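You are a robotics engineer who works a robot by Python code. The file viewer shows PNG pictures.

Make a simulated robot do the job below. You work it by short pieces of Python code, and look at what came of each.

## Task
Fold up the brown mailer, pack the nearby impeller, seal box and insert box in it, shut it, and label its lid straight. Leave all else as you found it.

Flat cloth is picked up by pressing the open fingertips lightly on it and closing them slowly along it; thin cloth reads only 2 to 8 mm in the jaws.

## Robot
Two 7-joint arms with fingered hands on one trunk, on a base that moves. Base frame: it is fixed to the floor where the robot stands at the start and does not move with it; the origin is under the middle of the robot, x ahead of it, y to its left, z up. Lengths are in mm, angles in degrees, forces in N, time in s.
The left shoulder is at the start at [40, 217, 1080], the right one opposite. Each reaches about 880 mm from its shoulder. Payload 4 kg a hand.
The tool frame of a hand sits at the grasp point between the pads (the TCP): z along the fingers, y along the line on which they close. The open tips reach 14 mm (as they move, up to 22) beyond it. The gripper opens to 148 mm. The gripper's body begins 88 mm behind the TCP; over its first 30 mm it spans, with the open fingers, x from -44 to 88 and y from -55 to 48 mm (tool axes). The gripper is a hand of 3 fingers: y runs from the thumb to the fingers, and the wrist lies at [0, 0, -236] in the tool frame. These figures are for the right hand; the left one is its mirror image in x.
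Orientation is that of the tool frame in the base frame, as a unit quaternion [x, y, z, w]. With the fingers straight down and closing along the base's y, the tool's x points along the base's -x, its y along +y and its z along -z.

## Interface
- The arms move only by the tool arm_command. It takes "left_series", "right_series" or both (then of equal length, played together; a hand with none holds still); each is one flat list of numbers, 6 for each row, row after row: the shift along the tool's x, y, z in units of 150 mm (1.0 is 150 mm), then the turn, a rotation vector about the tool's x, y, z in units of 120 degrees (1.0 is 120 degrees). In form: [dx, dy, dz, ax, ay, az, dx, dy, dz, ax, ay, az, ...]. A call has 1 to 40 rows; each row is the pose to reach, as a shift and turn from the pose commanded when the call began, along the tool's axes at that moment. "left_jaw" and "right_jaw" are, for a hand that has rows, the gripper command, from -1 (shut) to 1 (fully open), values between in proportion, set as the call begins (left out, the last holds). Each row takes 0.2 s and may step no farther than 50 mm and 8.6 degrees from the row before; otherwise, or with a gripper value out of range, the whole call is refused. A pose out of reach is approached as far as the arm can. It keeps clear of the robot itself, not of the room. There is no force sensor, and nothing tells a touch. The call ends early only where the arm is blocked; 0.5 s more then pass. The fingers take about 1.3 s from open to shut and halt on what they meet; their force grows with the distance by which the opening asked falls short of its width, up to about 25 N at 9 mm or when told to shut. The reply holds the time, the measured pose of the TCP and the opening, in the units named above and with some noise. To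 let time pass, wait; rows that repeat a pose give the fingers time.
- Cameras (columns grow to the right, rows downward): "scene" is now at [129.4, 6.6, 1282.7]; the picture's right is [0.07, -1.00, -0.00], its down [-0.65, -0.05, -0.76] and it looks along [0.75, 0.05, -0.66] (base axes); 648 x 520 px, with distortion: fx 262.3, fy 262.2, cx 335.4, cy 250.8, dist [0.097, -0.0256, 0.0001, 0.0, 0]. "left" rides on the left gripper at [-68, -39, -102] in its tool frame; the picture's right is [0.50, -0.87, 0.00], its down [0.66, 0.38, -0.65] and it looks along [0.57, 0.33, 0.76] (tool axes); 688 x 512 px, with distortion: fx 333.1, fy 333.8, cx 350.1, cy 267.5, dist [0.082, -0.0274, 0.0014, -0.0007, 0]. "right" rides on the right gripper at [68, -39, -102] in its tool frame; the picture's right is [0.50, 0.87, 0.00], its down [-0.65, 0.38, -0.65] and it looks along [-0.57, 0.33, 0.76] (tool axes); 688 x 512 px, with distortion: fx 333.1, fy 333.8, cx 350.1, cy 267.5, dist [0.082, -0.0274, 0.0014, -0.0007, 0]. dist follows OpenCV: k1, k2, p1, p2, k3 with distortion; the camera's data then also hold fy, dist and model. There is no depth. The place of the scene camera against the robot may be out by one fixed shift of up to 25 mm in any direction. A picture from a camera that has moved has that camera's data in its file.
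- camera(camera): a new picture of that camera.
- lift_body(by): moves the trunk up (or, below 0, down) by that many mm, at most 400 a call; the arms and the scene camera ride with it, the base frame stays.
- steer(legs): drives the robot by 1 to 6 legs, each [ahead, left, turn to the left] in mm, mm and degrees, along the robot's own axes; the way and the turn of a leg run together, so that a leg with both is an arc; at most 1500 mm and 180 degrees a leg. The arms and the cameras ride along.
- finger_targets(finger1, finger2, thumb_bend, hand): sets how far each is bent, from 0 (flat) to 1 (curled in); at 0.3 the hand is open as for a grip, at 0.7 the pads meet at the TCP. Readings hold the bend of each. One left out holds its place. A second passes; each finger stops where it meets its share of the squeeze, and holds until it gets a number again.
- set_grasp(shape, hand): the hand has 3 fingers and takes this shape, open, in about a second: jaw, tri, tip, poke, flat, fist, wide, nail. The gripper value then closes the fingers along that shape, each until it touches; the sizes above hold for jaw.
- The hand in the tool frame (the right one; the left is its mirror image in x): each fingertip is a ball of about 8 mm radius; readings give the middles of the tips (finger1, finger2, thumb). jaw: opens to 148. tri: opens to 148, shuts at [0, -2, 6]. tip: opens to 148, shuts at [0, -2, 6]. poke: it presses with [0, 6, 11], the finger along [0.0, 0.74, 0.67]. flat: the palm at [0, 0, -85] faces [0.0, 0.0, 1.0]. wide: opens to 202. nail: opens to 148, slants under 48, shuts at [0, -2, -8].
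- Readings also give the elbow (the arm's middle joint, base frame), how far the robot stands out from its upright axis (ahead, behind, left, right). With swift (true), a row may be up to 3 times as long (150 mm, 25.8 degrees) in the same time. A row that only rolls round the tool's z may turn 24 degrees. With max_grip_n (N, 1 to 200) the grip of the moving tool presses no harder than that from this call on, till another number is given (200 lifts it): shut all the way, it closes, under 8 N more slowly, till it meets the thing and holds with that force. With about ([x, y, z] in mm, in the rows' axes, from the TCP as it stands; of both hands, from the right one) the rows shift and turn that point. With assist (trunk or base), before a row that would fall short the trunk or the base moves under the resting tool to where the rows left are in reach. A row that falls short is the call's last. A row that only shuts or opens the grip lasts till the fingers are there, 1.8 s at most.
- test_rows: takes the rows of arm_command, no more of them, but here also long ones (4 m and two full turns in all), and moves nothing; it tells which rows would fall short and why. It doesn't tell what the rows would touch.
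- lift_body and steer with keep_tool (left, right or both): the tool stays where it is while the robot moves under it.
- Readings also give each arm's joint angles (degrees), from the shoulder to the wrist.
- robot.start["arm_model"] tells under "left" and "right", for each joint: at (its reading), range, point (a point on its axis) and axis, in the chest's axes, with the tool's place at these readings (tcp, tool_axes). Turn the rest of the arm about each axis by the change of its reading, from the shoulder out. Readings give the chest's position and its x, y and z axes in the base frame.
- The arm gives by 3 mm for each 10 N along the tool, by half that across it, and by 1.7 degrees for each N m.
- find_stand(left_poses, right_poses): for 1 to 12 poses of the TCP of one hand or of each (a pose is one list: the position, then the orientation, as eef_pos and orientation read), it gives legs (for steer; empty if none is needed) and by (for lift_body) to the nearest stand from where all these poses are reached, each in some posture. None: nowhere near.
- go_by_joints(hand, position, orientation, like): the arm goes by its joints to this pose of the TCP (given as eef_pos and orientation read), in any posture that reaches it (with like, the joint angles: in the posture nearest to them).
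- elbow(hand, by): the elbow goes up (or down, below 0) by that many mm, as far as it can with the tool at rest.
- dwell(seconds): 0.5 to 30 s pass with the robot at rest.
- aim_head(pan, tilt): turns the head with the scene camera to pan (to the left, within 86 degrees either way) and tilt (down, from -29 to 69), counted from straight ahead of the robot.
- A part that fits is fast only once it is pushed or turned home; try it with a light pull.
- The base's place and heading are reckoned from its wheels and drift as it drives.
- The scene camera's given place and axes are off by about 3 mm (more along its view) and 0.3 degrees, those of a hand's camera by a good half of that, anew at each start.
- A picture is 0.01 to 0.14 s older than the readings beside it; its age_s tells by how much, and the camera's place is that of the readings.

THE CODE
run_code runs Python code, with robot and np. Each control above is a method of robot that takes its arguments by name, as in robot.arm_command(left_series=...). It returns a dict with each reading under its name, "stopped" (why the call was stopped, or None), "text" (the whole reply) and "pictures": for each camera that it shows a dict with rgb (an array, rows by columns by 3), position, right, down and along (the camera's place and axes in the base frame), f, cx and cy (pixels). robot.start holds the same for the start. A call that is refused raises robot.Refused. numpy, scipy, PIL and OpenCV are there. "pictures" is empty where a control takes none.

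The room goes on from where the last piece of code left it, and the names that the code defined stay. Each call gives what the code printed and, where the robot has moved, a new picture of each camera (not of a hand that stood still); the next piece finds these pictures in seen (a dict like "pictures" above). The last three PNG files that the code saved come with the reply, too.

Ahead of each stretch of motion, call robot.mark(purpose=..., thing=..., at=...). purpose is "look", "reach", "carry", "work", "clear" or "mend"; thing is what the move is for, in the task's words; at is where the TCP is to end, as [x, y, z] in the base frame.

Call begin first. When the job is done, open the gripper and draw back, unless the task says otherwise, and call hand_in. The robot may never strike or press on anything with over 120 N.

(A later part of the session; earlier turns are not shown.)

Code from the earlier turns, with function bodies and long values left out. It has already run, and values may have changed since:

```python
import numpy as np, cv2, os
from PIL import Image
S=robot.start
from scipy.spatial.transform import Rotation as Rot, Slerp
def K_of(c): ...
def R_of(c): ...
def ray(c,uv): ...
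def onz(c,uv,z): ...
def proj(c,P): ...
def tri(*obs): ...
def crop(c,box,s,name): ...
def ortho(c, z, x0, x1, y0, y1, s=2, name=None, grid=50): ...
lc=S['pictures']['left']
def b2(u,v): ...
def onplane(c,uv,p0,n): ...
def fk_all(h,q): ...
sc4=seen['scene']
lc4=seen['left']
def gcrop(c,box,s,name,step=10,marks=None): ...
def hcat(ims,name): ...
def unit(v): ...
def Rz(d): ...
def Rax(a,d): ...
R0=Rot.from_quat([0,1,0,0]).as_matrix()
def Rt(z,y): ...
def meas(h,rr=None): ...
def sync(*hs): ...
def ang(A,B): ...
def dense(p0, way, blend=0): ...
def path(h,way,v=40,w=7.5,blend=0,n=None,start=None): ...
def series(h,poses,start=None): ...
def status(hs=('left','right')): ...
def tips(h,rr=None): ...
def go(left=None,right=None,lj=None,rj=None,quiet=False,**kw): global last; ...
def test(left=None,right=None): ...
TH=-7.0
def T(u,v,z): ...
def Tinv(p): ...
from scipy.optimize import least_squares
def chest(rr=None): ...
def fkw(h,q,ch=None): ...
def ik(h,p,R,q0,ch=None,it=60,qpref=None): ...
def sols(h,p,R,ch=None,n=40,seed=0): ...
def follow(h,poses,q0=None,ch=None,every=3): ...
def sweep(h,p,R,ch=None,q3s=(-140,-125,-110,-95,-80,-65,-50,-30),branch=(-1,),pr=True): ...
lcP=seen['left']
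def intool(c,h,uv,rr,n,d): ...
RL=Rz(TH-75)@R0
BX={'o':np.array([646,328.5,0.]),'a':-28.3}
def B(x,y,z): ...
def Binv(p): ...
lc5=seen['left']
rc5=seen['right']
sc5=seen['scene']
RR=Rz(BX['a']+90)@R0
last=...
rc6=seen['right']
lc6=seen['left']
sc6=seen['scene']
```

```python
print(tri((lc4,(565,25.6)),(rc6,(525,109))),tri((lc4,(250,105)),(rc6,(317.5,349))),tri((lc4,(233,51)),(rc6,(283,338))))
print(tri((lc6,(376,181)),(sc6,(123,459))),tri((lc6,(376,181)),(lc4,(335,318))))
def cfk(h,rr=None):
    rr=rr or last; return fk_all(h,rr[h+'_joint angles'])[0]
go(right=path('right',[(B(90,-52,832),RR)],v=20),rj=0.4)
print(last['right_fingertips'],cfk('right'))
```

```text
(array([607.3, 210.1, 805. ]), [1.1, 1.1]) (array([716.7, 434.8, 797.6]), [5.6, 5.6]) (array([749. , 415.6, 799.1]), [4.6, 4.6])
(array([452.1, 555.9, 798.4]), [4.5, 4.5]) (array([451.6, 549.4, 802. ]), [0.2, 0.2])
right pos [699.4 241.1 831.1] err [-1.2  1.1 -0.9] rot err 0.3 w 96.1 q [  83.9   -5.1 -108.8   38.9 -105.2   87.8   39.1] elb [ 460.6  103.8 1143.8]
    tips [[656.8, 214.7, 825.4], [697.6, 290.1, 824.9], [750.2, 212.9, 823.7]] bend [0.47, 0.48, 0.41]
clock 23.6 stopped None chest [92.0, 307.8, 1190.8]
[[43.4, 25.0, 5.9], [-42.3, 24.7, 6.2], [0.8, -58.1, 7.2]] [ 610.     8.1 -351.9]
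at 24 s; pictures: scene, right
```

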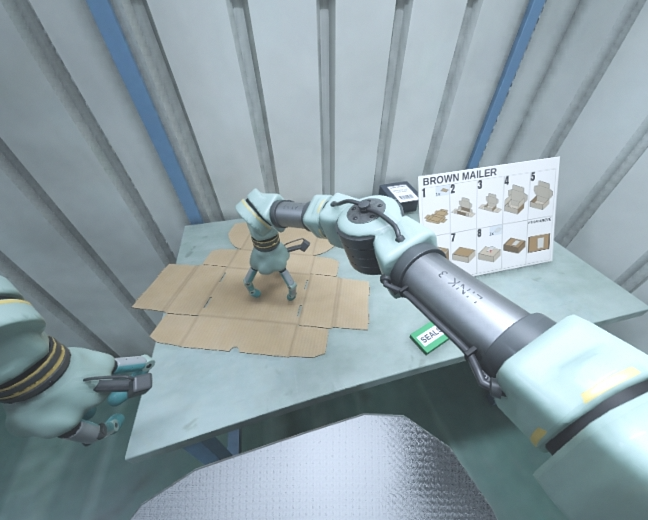

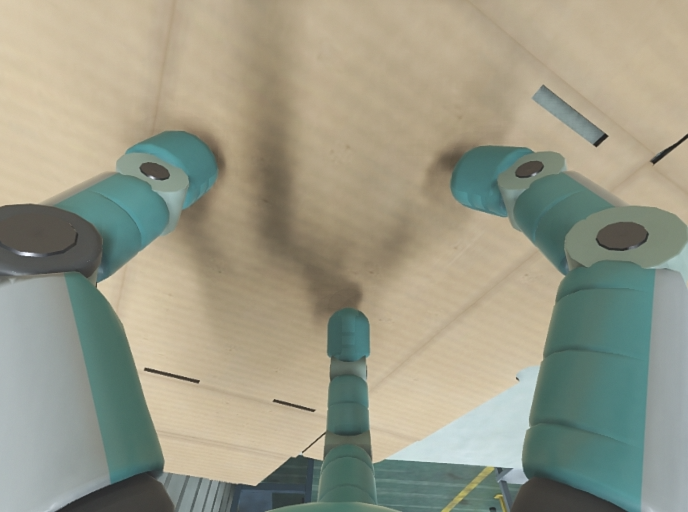

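```python
rc7=seen['right']
print(tri((rc6,(525,109)),(rc7,(595,148))),tri((rc6,(474.5,70)),(rc7,(532,97))))
robot.mark(purpose="work",thing="brown mailer",at=[float(x) for x in T(140,-220,815)])
for z in (818,813):
    go(right=path('right',[(B(90,-52,z),RR)],v=7)); print(last['right_fingertips'],cfk('right'))
```

```text
(array([605.5, 211.8, 802.9]), [1.2, 1.2]) (array([636.7, 194.5, 802.7]), [1.0, 1.0])
right pos [699.1 241.5 817.9] err [-1.5  1.5 -0.1] rot err 0.3 w 99.9 q [  82.4   -5.6 -108.9   37.5 -105.3   86.7   38.9] elb [ 462.5  107.2 1134.6]
    tips [[648.1, 210.8, 812.1], [696.8, 300.3, 811.6], [752.7, 213.0, 811.8]] bend [0.42, 0.42, 0.44]
clock 24.5 stopped None chest [92.1, 307.8, 1190.8]
[[51.2, 30.3, 6.0], [-50.7, 29.9, 6.3], [-0.3, -60.7, 5.9]] [ 608.8    8.2 -365.6]
right pos [698.9 241.2 816.8] err [-1.7  1.2  3.8] rot err 0.4 w 102.0 q [  82.2   -5.9 -108.8   36.7 -105.2   86.8   38.4] elb [ 458.4  110.4 1131.2]
    tips [[647.9, 210.6, 811.0], [696.7, 300.0, 810.7], [752.4, 212.6, 810.5]] bend [0.42, 0.42, 0.42]
clock 25.5 stopped None chest [90.5, 308.3, 1191.0]
[[51.2, 30.3, 6.0], [-50.7, 29.9, 6.3], [-0.3, -60.7, 5.9]] [ 609.3    8.9 -366.4]
at 25 s; pictures: scene, right
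```

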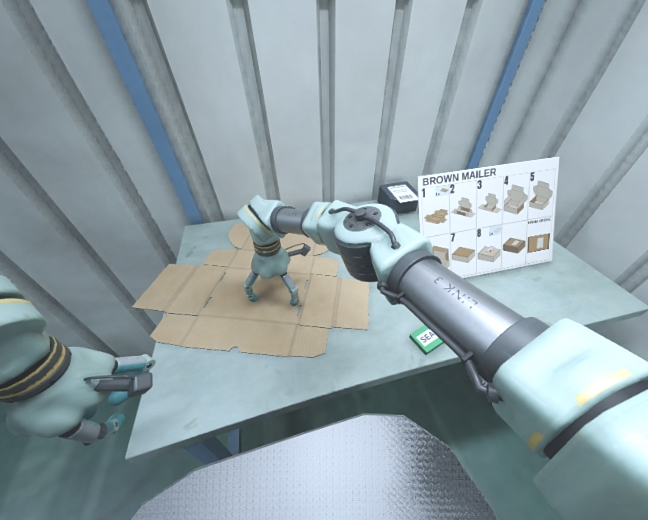

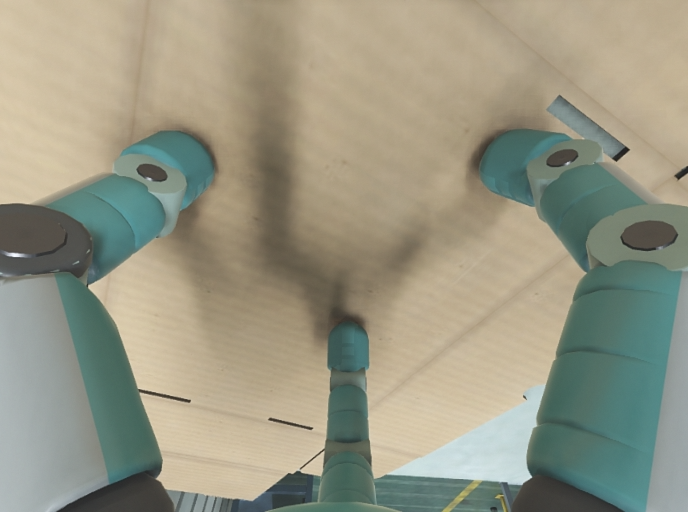

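```python
ZC=803.
def orthoB(c,z,x0,x1,y0,y1,s=2,name=None,grid=20,polys=None):
    xs=x1-(np.arange(int((x1-x0)*s))+0.5)/s; ys=y1-(np.arange(int((y1-y0)*s))+0.5)/s
    X,Y=np.meshgrid(xs,ys,indexing='ij'); P=np.stack([X.ravel(),Y.ravel(),np.full(X.size,z)],1)@Rz(BX['a']).T+BX['o']
    uv=np.nan_to_num(proj(c,P),nan=-10).astype(np.float32).reshape(X.shape+(2,))
    im=np.ascontiguousarray(cv2.remap(c['rgb'],uv[...,0],uv[...,1],cv2.INTER_CUBIC))
    for x in np.arange(np.ceil(x0/grid)*grid,x1,grid):
        r_=int((x1-x)*s); cv2.putText(im,str(int(x)),(2,r_+4),0,0.35,(255,0,0),1)
        for y in np.arange(np.ceil(y0/grid)*grid,y1,grid): im[max(r_-1,0):r_+1,max(int((y1-y)*s)-1,0):int((y1-y)*s)+1]=(255,0,0)
    for y in np.arange(np.ceil(y0/grid)*grid,y1,grid): cv2.putText(im,str(int(y)),(int((y1-y)*s)-10,10),0,0.33,(255,0,0),1)
    if name: Image.fromarray(im).save(name)
    return im
orthoB(lcP,ZC,-100,120,-300,320,2.2,'a.png'); orthoB(sc5,ZC,-100,540,-320,320,2,'b.png'); orthoB(rc6,ZC,-100,260,-200,320,2.4,'c.png');
```

```text
at 25 s; pictures: a.png, b.png, c.png
```

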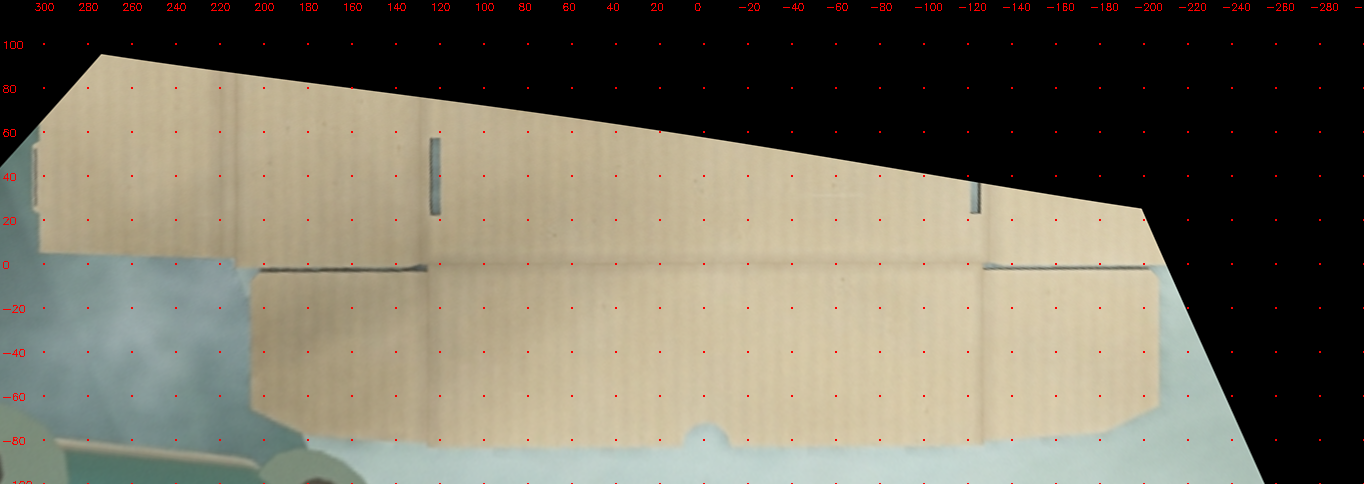

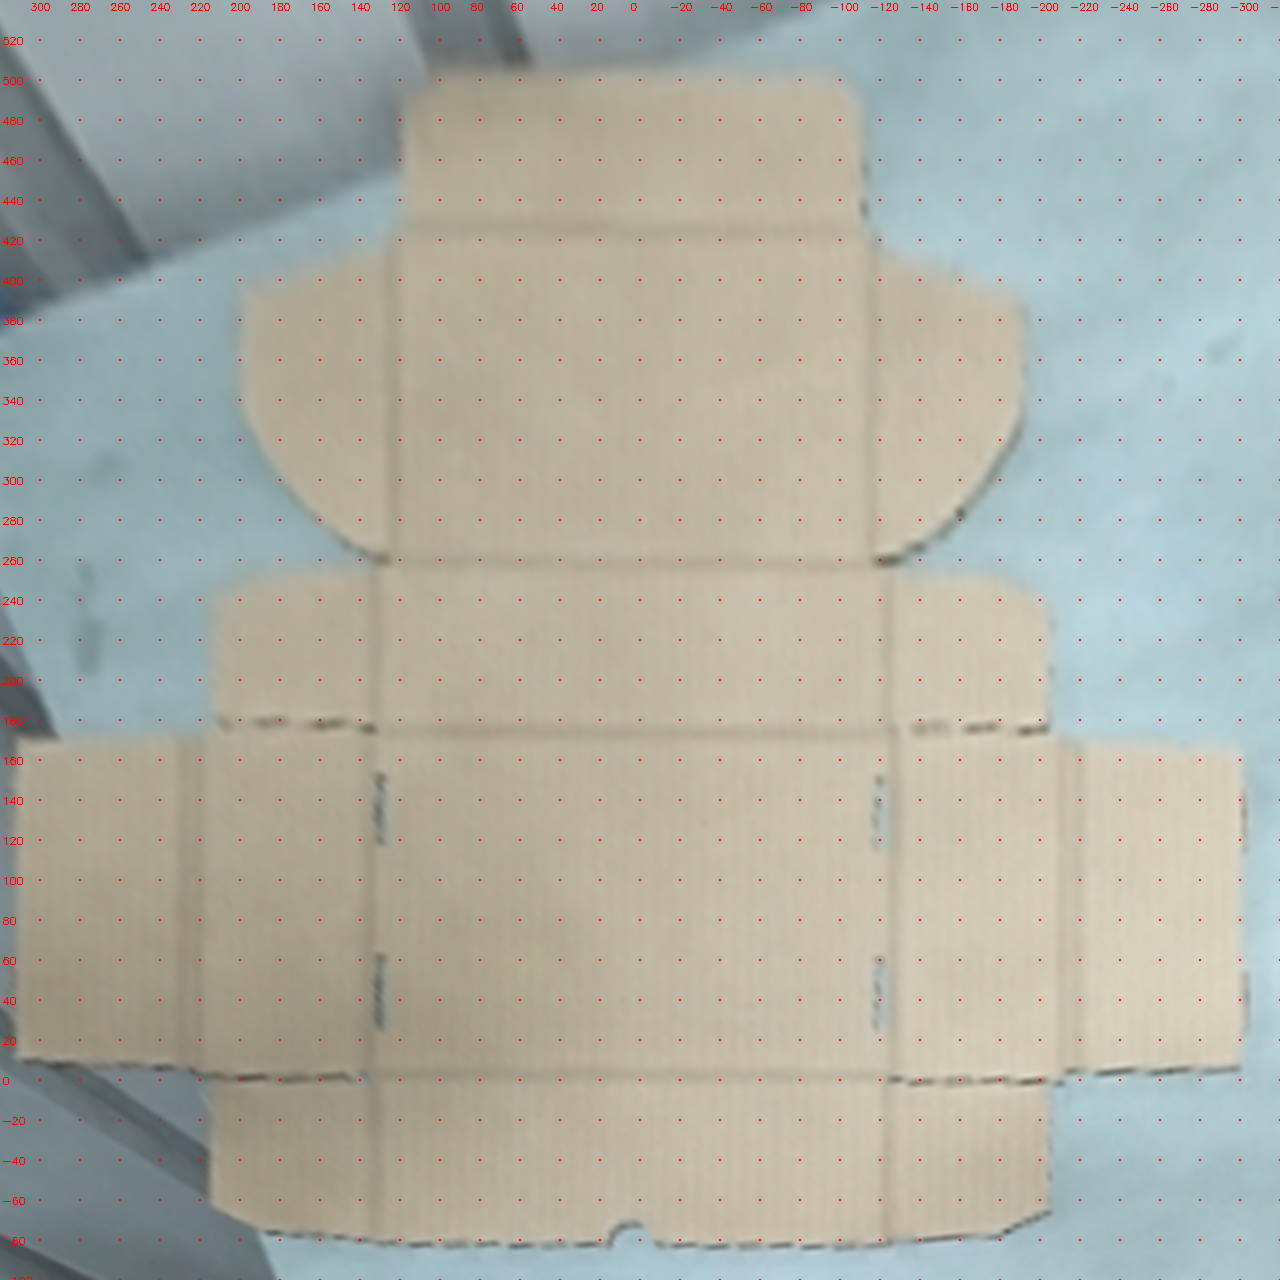

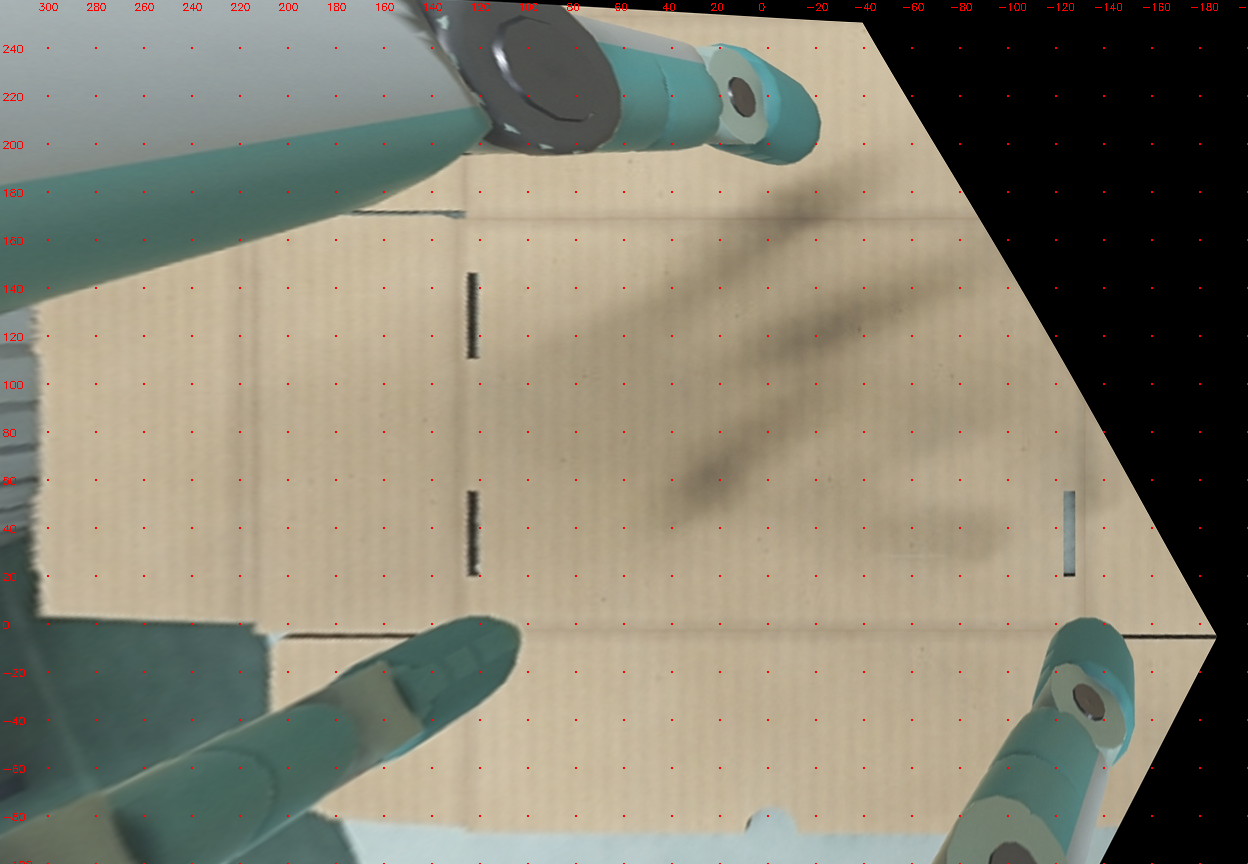

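```python
pT=T(50+90,-170-52,812); RT=Rz(TH+90)@R0
P=path('right',[(B(90,-52,812),RR),(pT,RT)],v=22)
t=test(right=P)
if 'every row' in t['text']:
    go(right=P); print(last['right_fingertips'])
    BX={'o':T(50,-170,0),'a':TH}
    s_=robot.camera(camera='scene')['pictures']['scene']; orthoB(s_,ZC,-120,540,-340,340,1.6,'a.png')
    orthoB(robot.camera(camera='right')['pictures']['right'],ZC,-120,260,-200,340,2,'b.png')
```

```text
every row is in reach
right fingertips at the last pose, as now bent (base frame): [[526.0, 263.0, 806.0], [538.0, 366.0, 806.0], [621.0, 304.0, 806.0]]
right pos [561.3 310.9 815.5] err [-1.6  0.3  3.5] rot err 0.7 w 105.3 q [  87.9    0.  -112.6   82.3 -112.2   80.3   59.8] elb [ 464.8   71.3 1164.4]
    tips [[523.5, 262.0, 809.8], [538.2, 366.4, 808.9], [621.6, 303.8, 809.5]] bend [0.41, 0.42, 0.42]
clock 27.8 stopped None chest [90.7, 307.9, 1185.3]
[[53.0, 31.6, 6.4], [-52.4, 29.6, 6.1], [-0.3, -60.7, 5.9]]
at 28 s; pictures: scene, right, a.png, b.png
```

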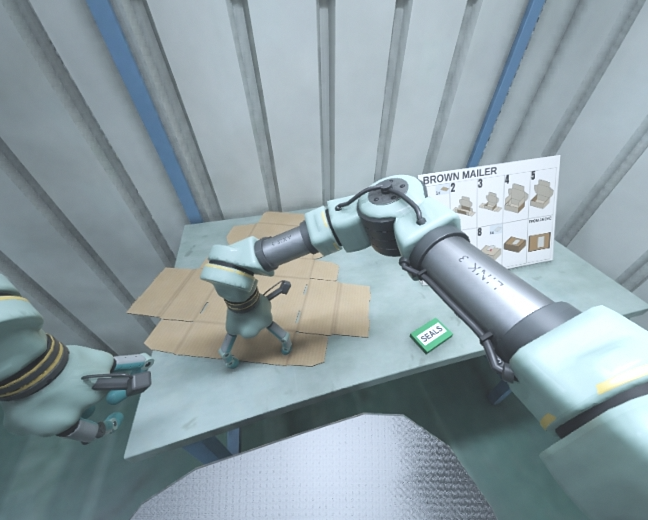

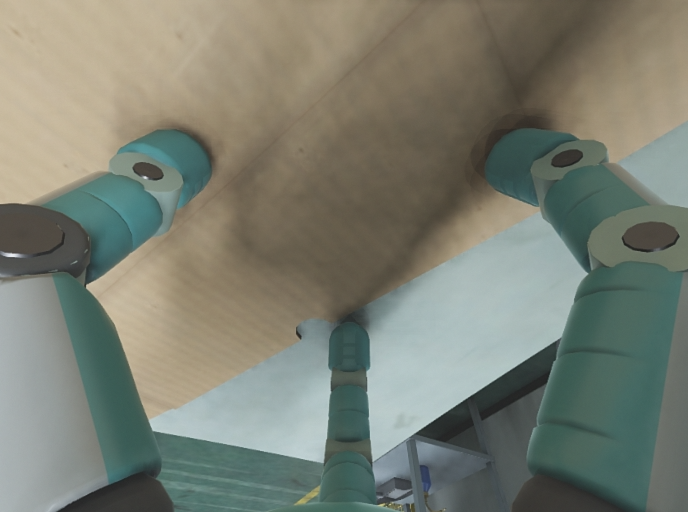

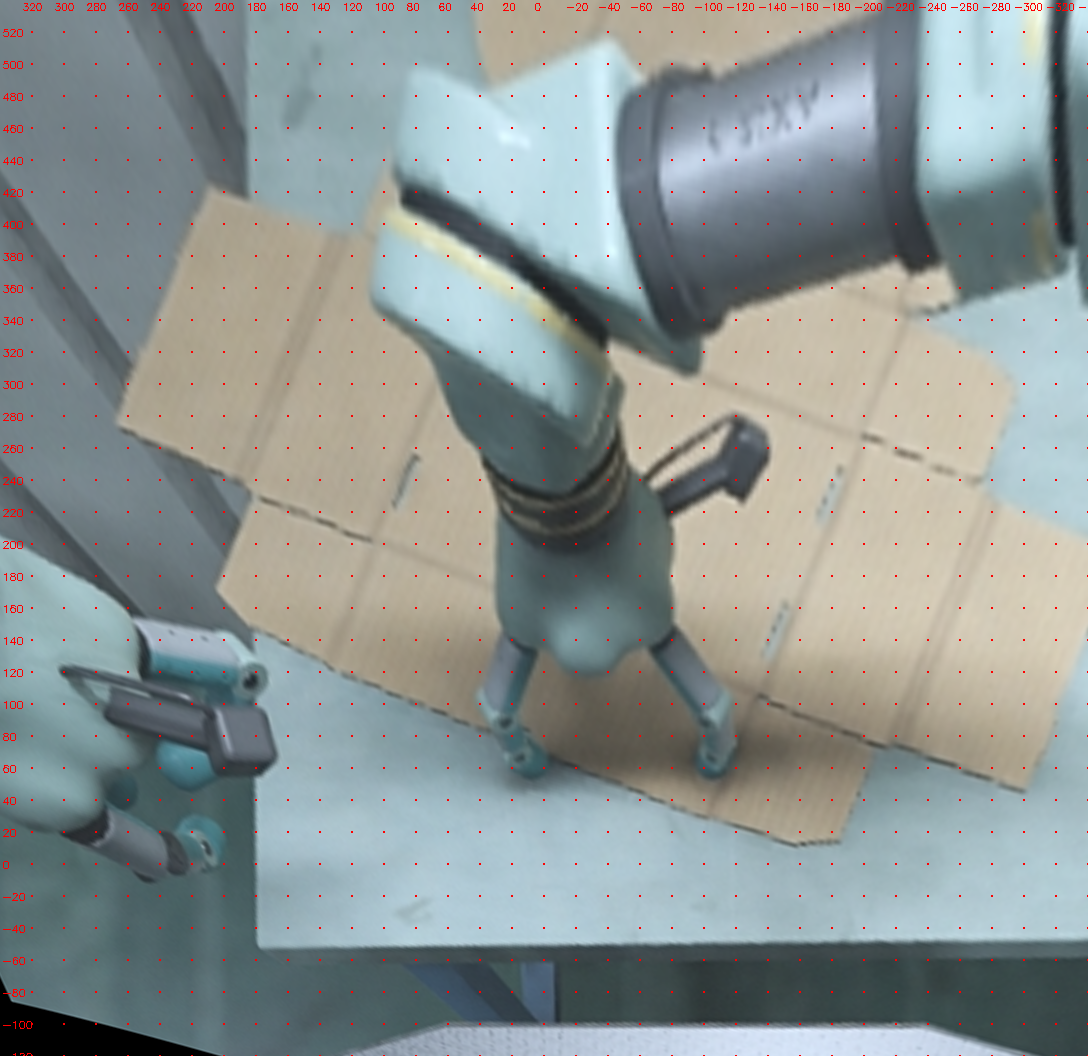

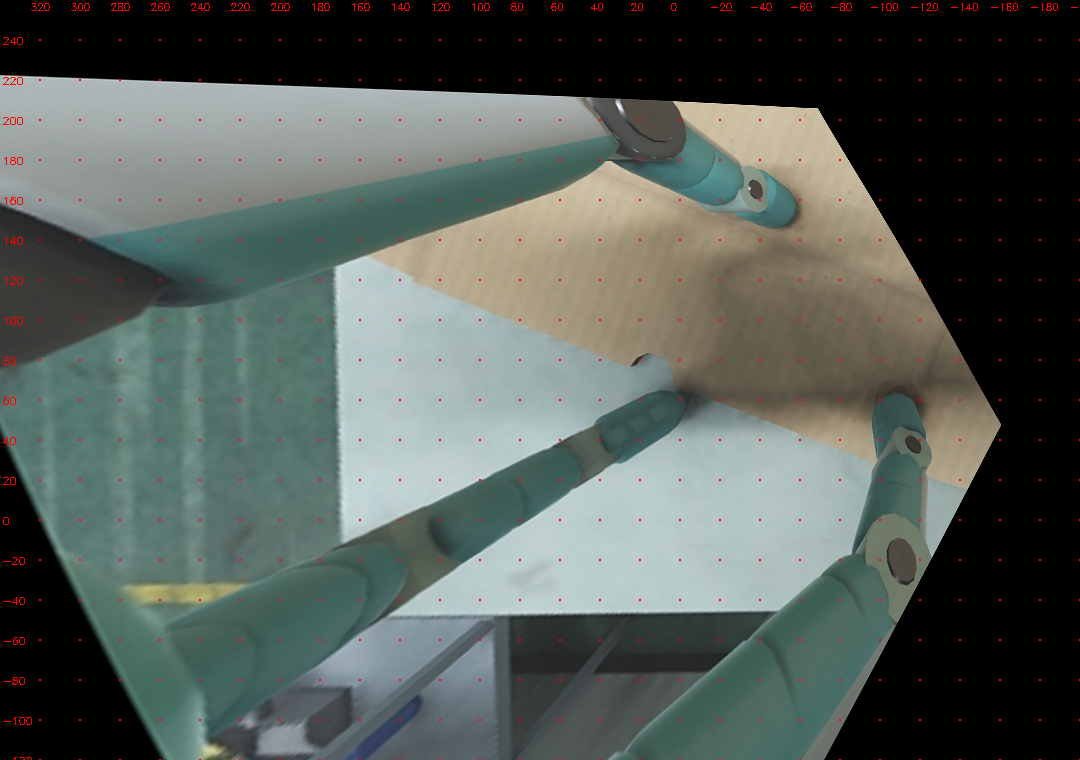

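```python
D=171.5; HW=130.; H=84.
def mir(P): return [(x,-y) for x,y in P]
_earF=[(-2,126.5),(-2,203),(-5,206.5),(-65,206.5),(-77,183),(-82,126.5)]
_earB=[(D-x,y) for x,y in _earF]
_dust=[(258,120),(262,138),(277,160),(300,180),(330,196),(388,196),(412,122)]
_out=[(0,130),(-1,214),(D+1,214),(D,130)]; _rim=[(2,214),(2,221.5),(D-2,221.5),(D-2,214)]
_inn=[(2,221.5),(5,303.5),(24,303.5),(26,306),(55,306),(57,303.5),(114,303.5),(116,306),(146,306),(148,303.5),(D-5,303.5),(D-2,221.5)]
PAN={ # name:(parent, hinge point, axis, polygon)
 'base':(None,None,None,[(0,130),(D,130),(D,-130),(0,-130)]),
 'F':('base',(0,0),(0,1),[(0,126.5),(-84,126.5),(-84,10),(-74,0),(-84,-10),(-84,-126.5),(0,-126.5)]),
 'FL':('F',(0,126.5),(1,0),_earF),'FR':('F',(0,-126.5),(-1,0),mir(_earF)),
 'K':('base',(D,0),(0,-1),[(D,126.5),(256,126.5),(256,-126.5),(D,-126.5)]),
 'KL':('K',(0,126.5),(1,0),_earB),'KR':('K',(0,-126.5),(-1,0),mir(_earB)),
 'lid':('K',(256,0),(0,-1),[(256,120),(422,120),(422,-120),(256,-120)]),
 'DL':('lid',(0,120),(1,0),_dust),'DR':('lid',(0,-120),(-1,0),mir(_dust)),
 'tuck':('lid',(422,0),(0,-1),[(422,116),(485,113),(502,98),(502,-98),(485,-113),(422,-116)]),
 'OL':('base',(0,130),(1,0),_out),'RL':('OL',(0,214),(1,0),_rim),'IL':('RL',(0,221.5),(1,0),_inn),
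 'OR':('base',(0,-130),(-1,0),mir(_out)),'RR':('OR',(0,-214),(-1,0),mir(_rim)),'IR':('RR',(0,-221.5),(-1,0),mir(_inn))}
A={k:0. for k in PAN}
def ptf(k,AA=None):
    AA=AA or A; par,hp,ax,_=PAN[k]
    if par is None: return np.eye(3),np.zeros(3)
    Rp,tp=ptf(par,AA); Q=Rax([ax[0],ax[1],0],AA[k]); hp=np.array([hp[0],hp[1],0.])
    return Rp@Q,Rp@(hp-Q@hp)+tp
def PB(k,x,y,n=0,AA=None):   # flat coords (+ offset n to the inside face) -> box frame (z from table frame floor)
    R,t=ptf(k,AA); return R@np.array([x,y,n],float)+t+[0,0,ZC]
def PW(k,x,y,n=0,AA=None): return B(*PB(k,x,y,n,AA))
def polys(AA=None,keys=None):
    o=[]
    for k in keys or PAN:
        P=[PW(k,x,y,0,AA) for x,y in PAN[k][3]]; P.append(P[0]); Q=[]
        for a,b in zip(P[:-1],P[1:]): Q+=list(np.linspace(a,b,6))
        o.append((np.array(Q),(255,0,0) if k in('base','lid','IL','IR') else (0,0,255)))
    if not keys:
        for sy in(1,-1):
            for x0,x1 in((23,58),(113,149)): o.append((np.array([B(x,sy*y,ZC) for x,y in[(x0,120.5),(x1,120.5),(x1,125.5),(x0,125.5),(x0,120.5)]]),(0,160,0)))
    return o
def snap(n): return robot.camera(camera=n)['pictures'][n]
def fit(obs,free,pr=True,setit=True):
    # obs: (cam,uv,panel,x,y); free: names among 'x','y','a' and fold names
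    global BX
    o0=BX['o'].copy(); a0=BX['a']; A0=dict(A)
    def put(v):
        d=dict(zip(free,v)); BX['o']=o0+[d.get('x',0),d.get('y',0),d.get('z',0)]; BX['a']=a0+d.get('a',0)
        for k in d:
            if k in A: A[k]=A0[k]+d[k]
    def res(v):
        put(v); o=[]
        for c,uv,k,x,y in obs:
            oo,d=ray(c,uv); P=PW(k,x,y)-oo; o+=list(P-d*(P@d))
        return np.r_[o,np.array(v)*0.003]
    s=least_squares(res,np.zeros(len(free)),diff_step=None,x_scale=5); e=res(s.x)[:3*len(obs)].reshape(-1,3)
    if pr: print('o',BX['o'],'T',Tinv(BX['o'])[:2],'a %.1f'%BX['a'],{k:round(A[k]) for k in free if k in A},'res',np.linalg.norm(e,axis=1))
    if not setit: BX['o']=o0; BX['a']=a0; A.update(A0)
rc8=seen['right']; lc8=snap('left'); sc8=seen['scene']
fit([(rc8,(152,420),'F',-84,126.5),(rc8,(516,97),'base',0,-126.5),(sc8,(145,342),'FL',-65,206.5),(sc8,(369,335),'IR',5,-303.5),(sc8,(127,311),'IL',5,303.5)],['x','y','a'])
gcrop(sc8,(110,200,390,380),4,'a.png',0,polys()); gcrop(rc8,(0,0,688,512),1.6,'b.png',0,polys()); gcrop(lc8,(0,0,344,256),3,'c.png',0,polys());
```

```text
o [625.5 342.6   0. ] T [ 198.2 -182.6] a -30.6 {} res [10.9 26.6  1.  18.7  2.8]
at 28 s; pictures: a.png, b.png, c.png
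```

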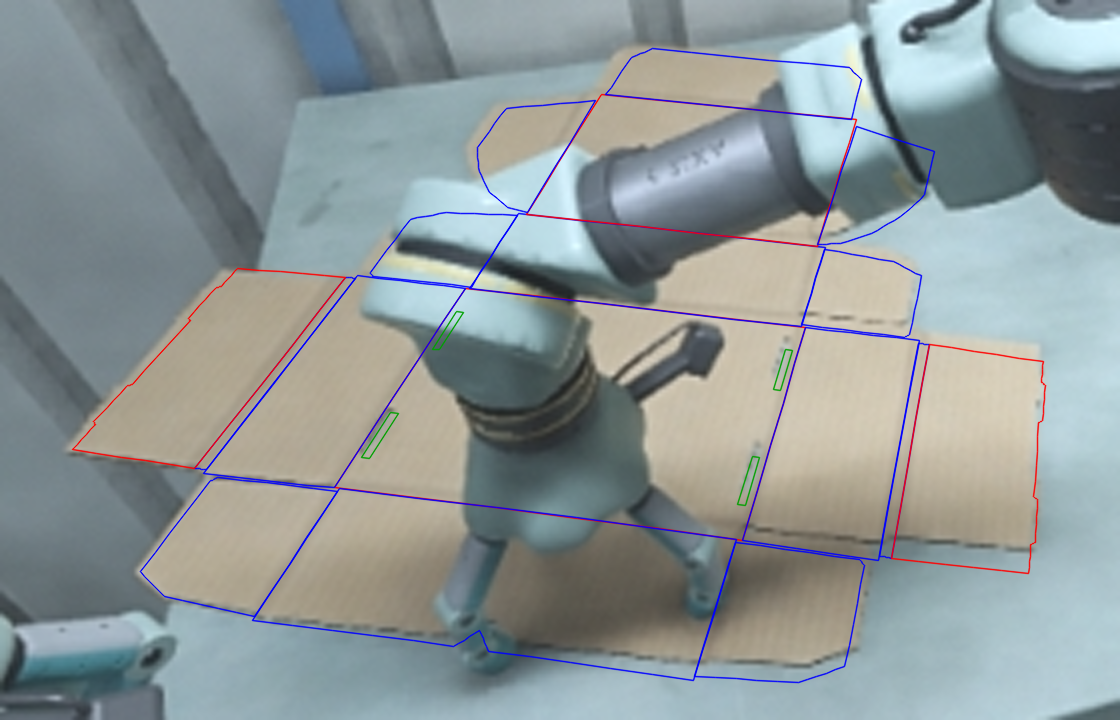

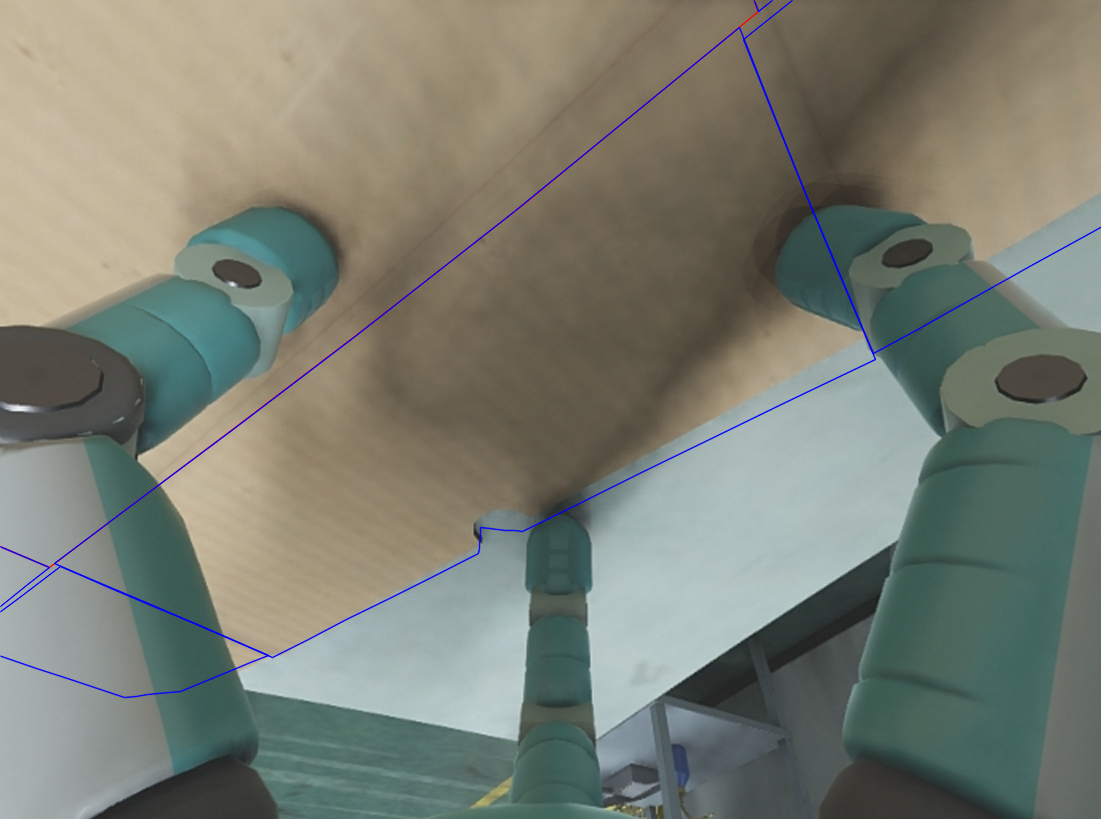

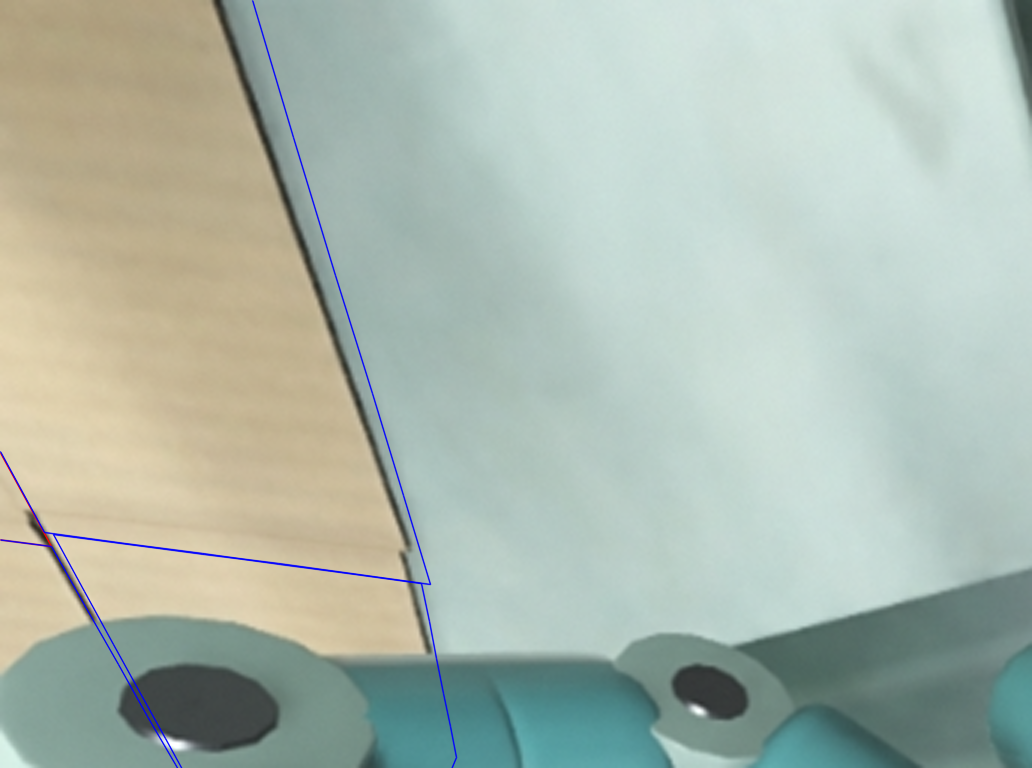

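```python
BX={'o':np.array([646,328.5,0.]),'a':-28.3}
fit([(lc4,(565,25.6),'base',23,-120.5),(lc4,(250,105),'base',23,120.5),(lc4,(233,51),'base',58,120.5),(rc6,(525,109),'base',23,-120.5),(rc6,(474.5,70),'base',58,-120.5),(rc6,(317.5,349),'base',23,120.5),(rc6,(178,305),'base',149,120.5)],['x','y','a'])
pk=[((293,296.7),0,-127),((179.5,287),0,127),((215.5,238),D,127),((307.5,245.8),D,-127),((370.3,301.5),5,-303.5),((105.5,278),5,303.5),((371,252.5),D-5,-303.5),((124,307),-65,206.5),((322.7,325.3),-65,-206.5),((310.5,227),257,-120),((231,221),257,120)]
def res(v):
    c=dict(sc4); c['position']=sc4['position']+v
    return np.r_[np.concatenate([proj(c,B(x,y,ZC))[0]-uv for uv,x,y in pk]),v*0.03]
s=least_squares(res,np.zeros(3)); print(s.x,s.fun[:-3].round(1))
SH=R_of(sc4)@s.x
def fixs(c):
    c=dict(c); c['position']=c['position']+R_of(c).T@SH; return c
def snap(n):
    c=robot.camera(camera=n)['pictures'][n]; return fixs(c) if n=='scene' else c
sc8=snap('scene')
fit([(rc8,(152,420),'F',-84,126.5),(lc8,(136,183),'F',-84,126.5),(lc8,(9,171),'base',-1,126.5),(sc8,(145,342),'FL',-65,206.5),(sc8,(369,337),'IR',5,-303.5),(sc8,(127,312),'IL',5,303.5),(rc8,(297,336),'F',-84,10)][1:],['x','y','a'])
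gcrop(sc8,(110,200,390,380),4,'a.png',0,polys()); gcrop(rc8,(0,0,688,512),1.6,'b.png',0,polys());
```

```text
o [641.  329.8   0. ] T [ 215.1 -193.4] a -26.9 {} res [2.2 7.9 5.  2.2 3.2 5.6 5.2]
[-5.1  3.5 -3.8] [-0.1 -1.9  1.9  1.1 -0.8  1.8 -1.4 -0.7  1.2 -3.  -1.5  4.1 -0.3 -2.4  1.4  3.5  1.8 -2.6 -1.9 -0.7 -1.7  0.8]
o [626.  338.3   0. ] T [ 199.2 -186.8] a -29.0 {} res [4.5 2.9 4.3 3.1 3.  4.2]
at 28 s; pictures: a.png, b.png
```

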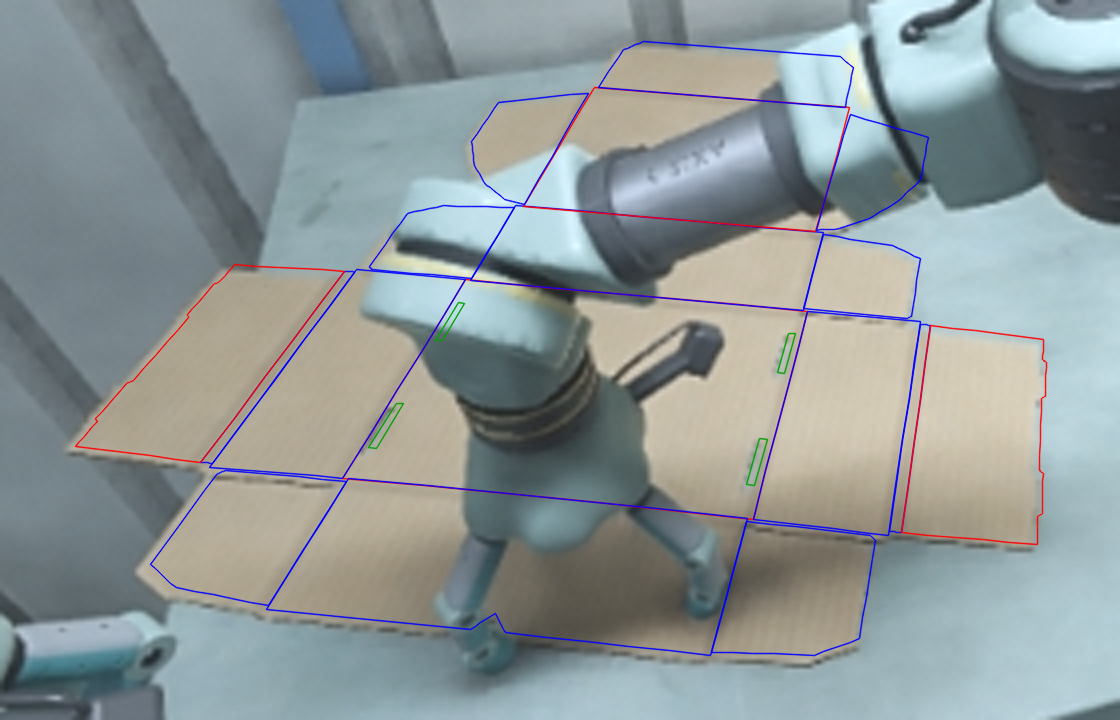

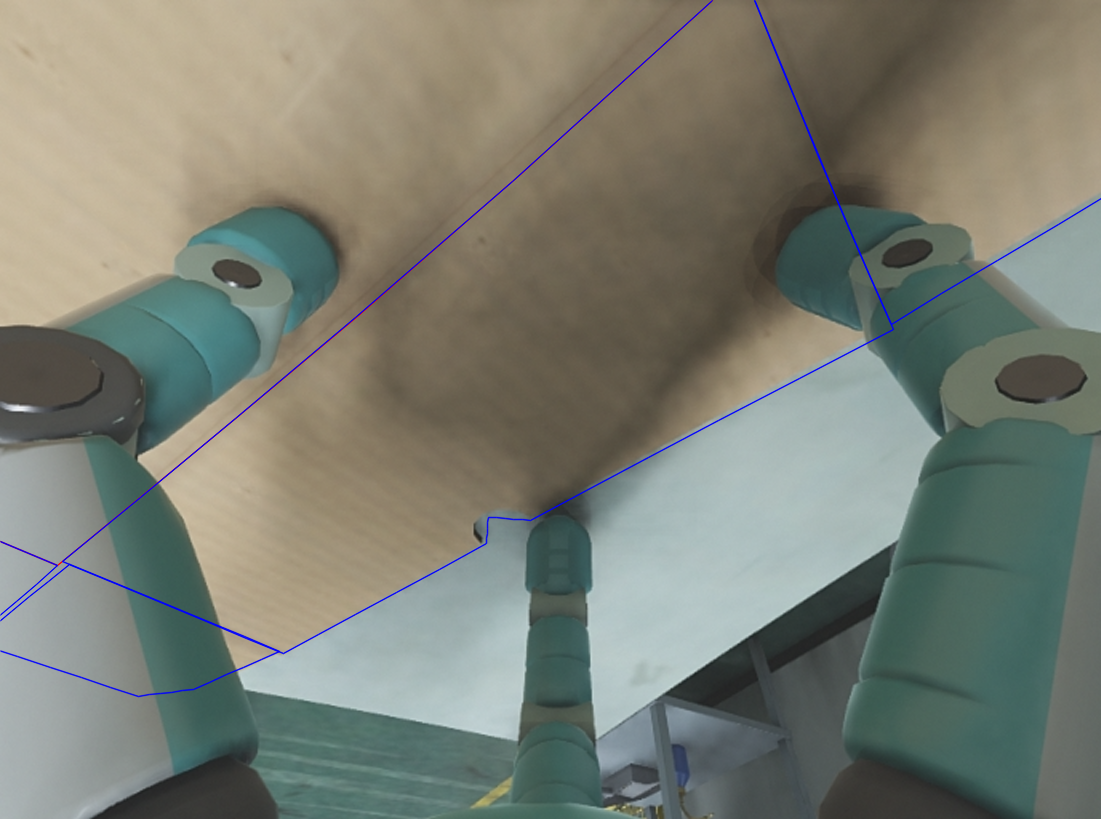

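```python
keep=dict(BX); BX={'o':np.array([646,328.5,0.]),'a':-28.3}
for c,uv,k,x,y in [(lc4,(565,25.6),'base',23,-120.5),(lc4,(250,105),'base',23,120.5),(lc4,(233,51),'base',58,120.5),(rc6,(525,109),'base',23,-120.5),(rc6,(474.5,70),'base',58,-120.5),(rc6,(317.5,349),'base',23,120.5),(rc6,(178,305),'base',149,120.5)]:
    print(Binv(onz(c,uv,ZC)),x,y)
for uv,x,y in pk: print(Binv(onz(sc4,uv,ZC)),x,y)
gcrop(lc4,(200,20,300,140),6,'a.png')
```

```text
[  22.6 -122.7  803. ] 23 -120.5
[  7.6 123.8 803. ] 23 120.5
[ 45.4 123.1 803. ] 58 120.5
[  19.9 -123.1  803. ] 23 -120.5
[  55.6 -123.4  803. ] 58 -120.5
[ 20.5 121.1 803. ] 23 120.5
[146.1 121.9 803. ] 149 120.5
[   1.9 -129.1  803. ] 0 -127
[  3.5 134.  803. ] 0 127
[181.4 133.7 803. ] 171.5 127
[ 177.6 -128.   803. ] 171.5 -127
[   8.  -302.8  803. ] 5 -303.5
[ 13.2 312.1 803. ] 5 303.5
[ 169.7 -302.5  803. ] 166.5 -303.5
[-58.7 215.6 803. ] -65 206.5
[ -62.7 -206.7  803. ] -65 -206.5
[ 263.  -120.5  803. ] 257 -120
[264.4 124.1 803. ] 257 120
at 28 s; pictures: a.png
```

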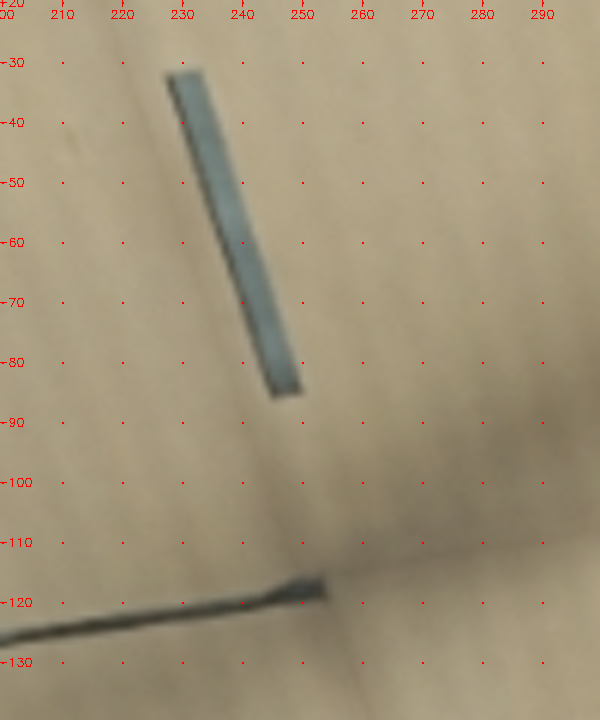

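```python
fit([(lc4,(565,25.6),'base',23,-122),(lc4,(250,85),'base',23,122),(lc4,(233,31),'base',58,122),(rc6,(525,109),'base',23,-122),(rc6,(474.5,70),'base',58,-122),(rc6,(317.5,349),'base',23,122),(rc6,(178,305),'base',149,122)],['x','y','a'])
s=least_squares(res,np.zeros(3)); print(s.x,s.fun[:-3].round(1)); SH=R_of(sc4)@s.x
gcrop(fixs(sc5),(110,200,390,380),4,'c.png',0,polys())
sc8=snap('scene')
fit([(lc8,(136,183),'F',-84,126.5),(lc8,(9,171),'base',-1,126.5),(sc8,(144,342.5),'FL',-65,206.5),(sc8,(369,337),'IR',5,-303.5),(sc8,(126.5,312.5),'IL',5,303.5),(rc8,(297,339),'F',-84,10)],['x','y','a'])
gcrop(sc8,(110,200,390,380),4,'a.png',0,polys()); gcrop(rc8,(0,0,688,512),1.6,'b.png',0,polys());
```

```text
o [643.4 327.7   0. ] T [ 217.9 -195.2] a -28.3 {} res [1.7 1.7 2.  1.3 0.7 0.7 1.5]
[-1.8 -0.6 -6.3] [-1.2 -1.   1.2 -0.2  0.1  0.8 -0.8 -0.2  0.8 -0.4 -0.7  1.4  0.8 -0.8  0.5  1.3 -0.1 -0.5 -0.6 -0.4 -0.2 -0.1]
o [626.6 336.6   0. ] T [ 200.1 -188.4] a -29.0 {} res [2.7 1.4 2.8 1.9 1.9 3.7]
at 28 s; pictures: c.png, a.png, b.png
```

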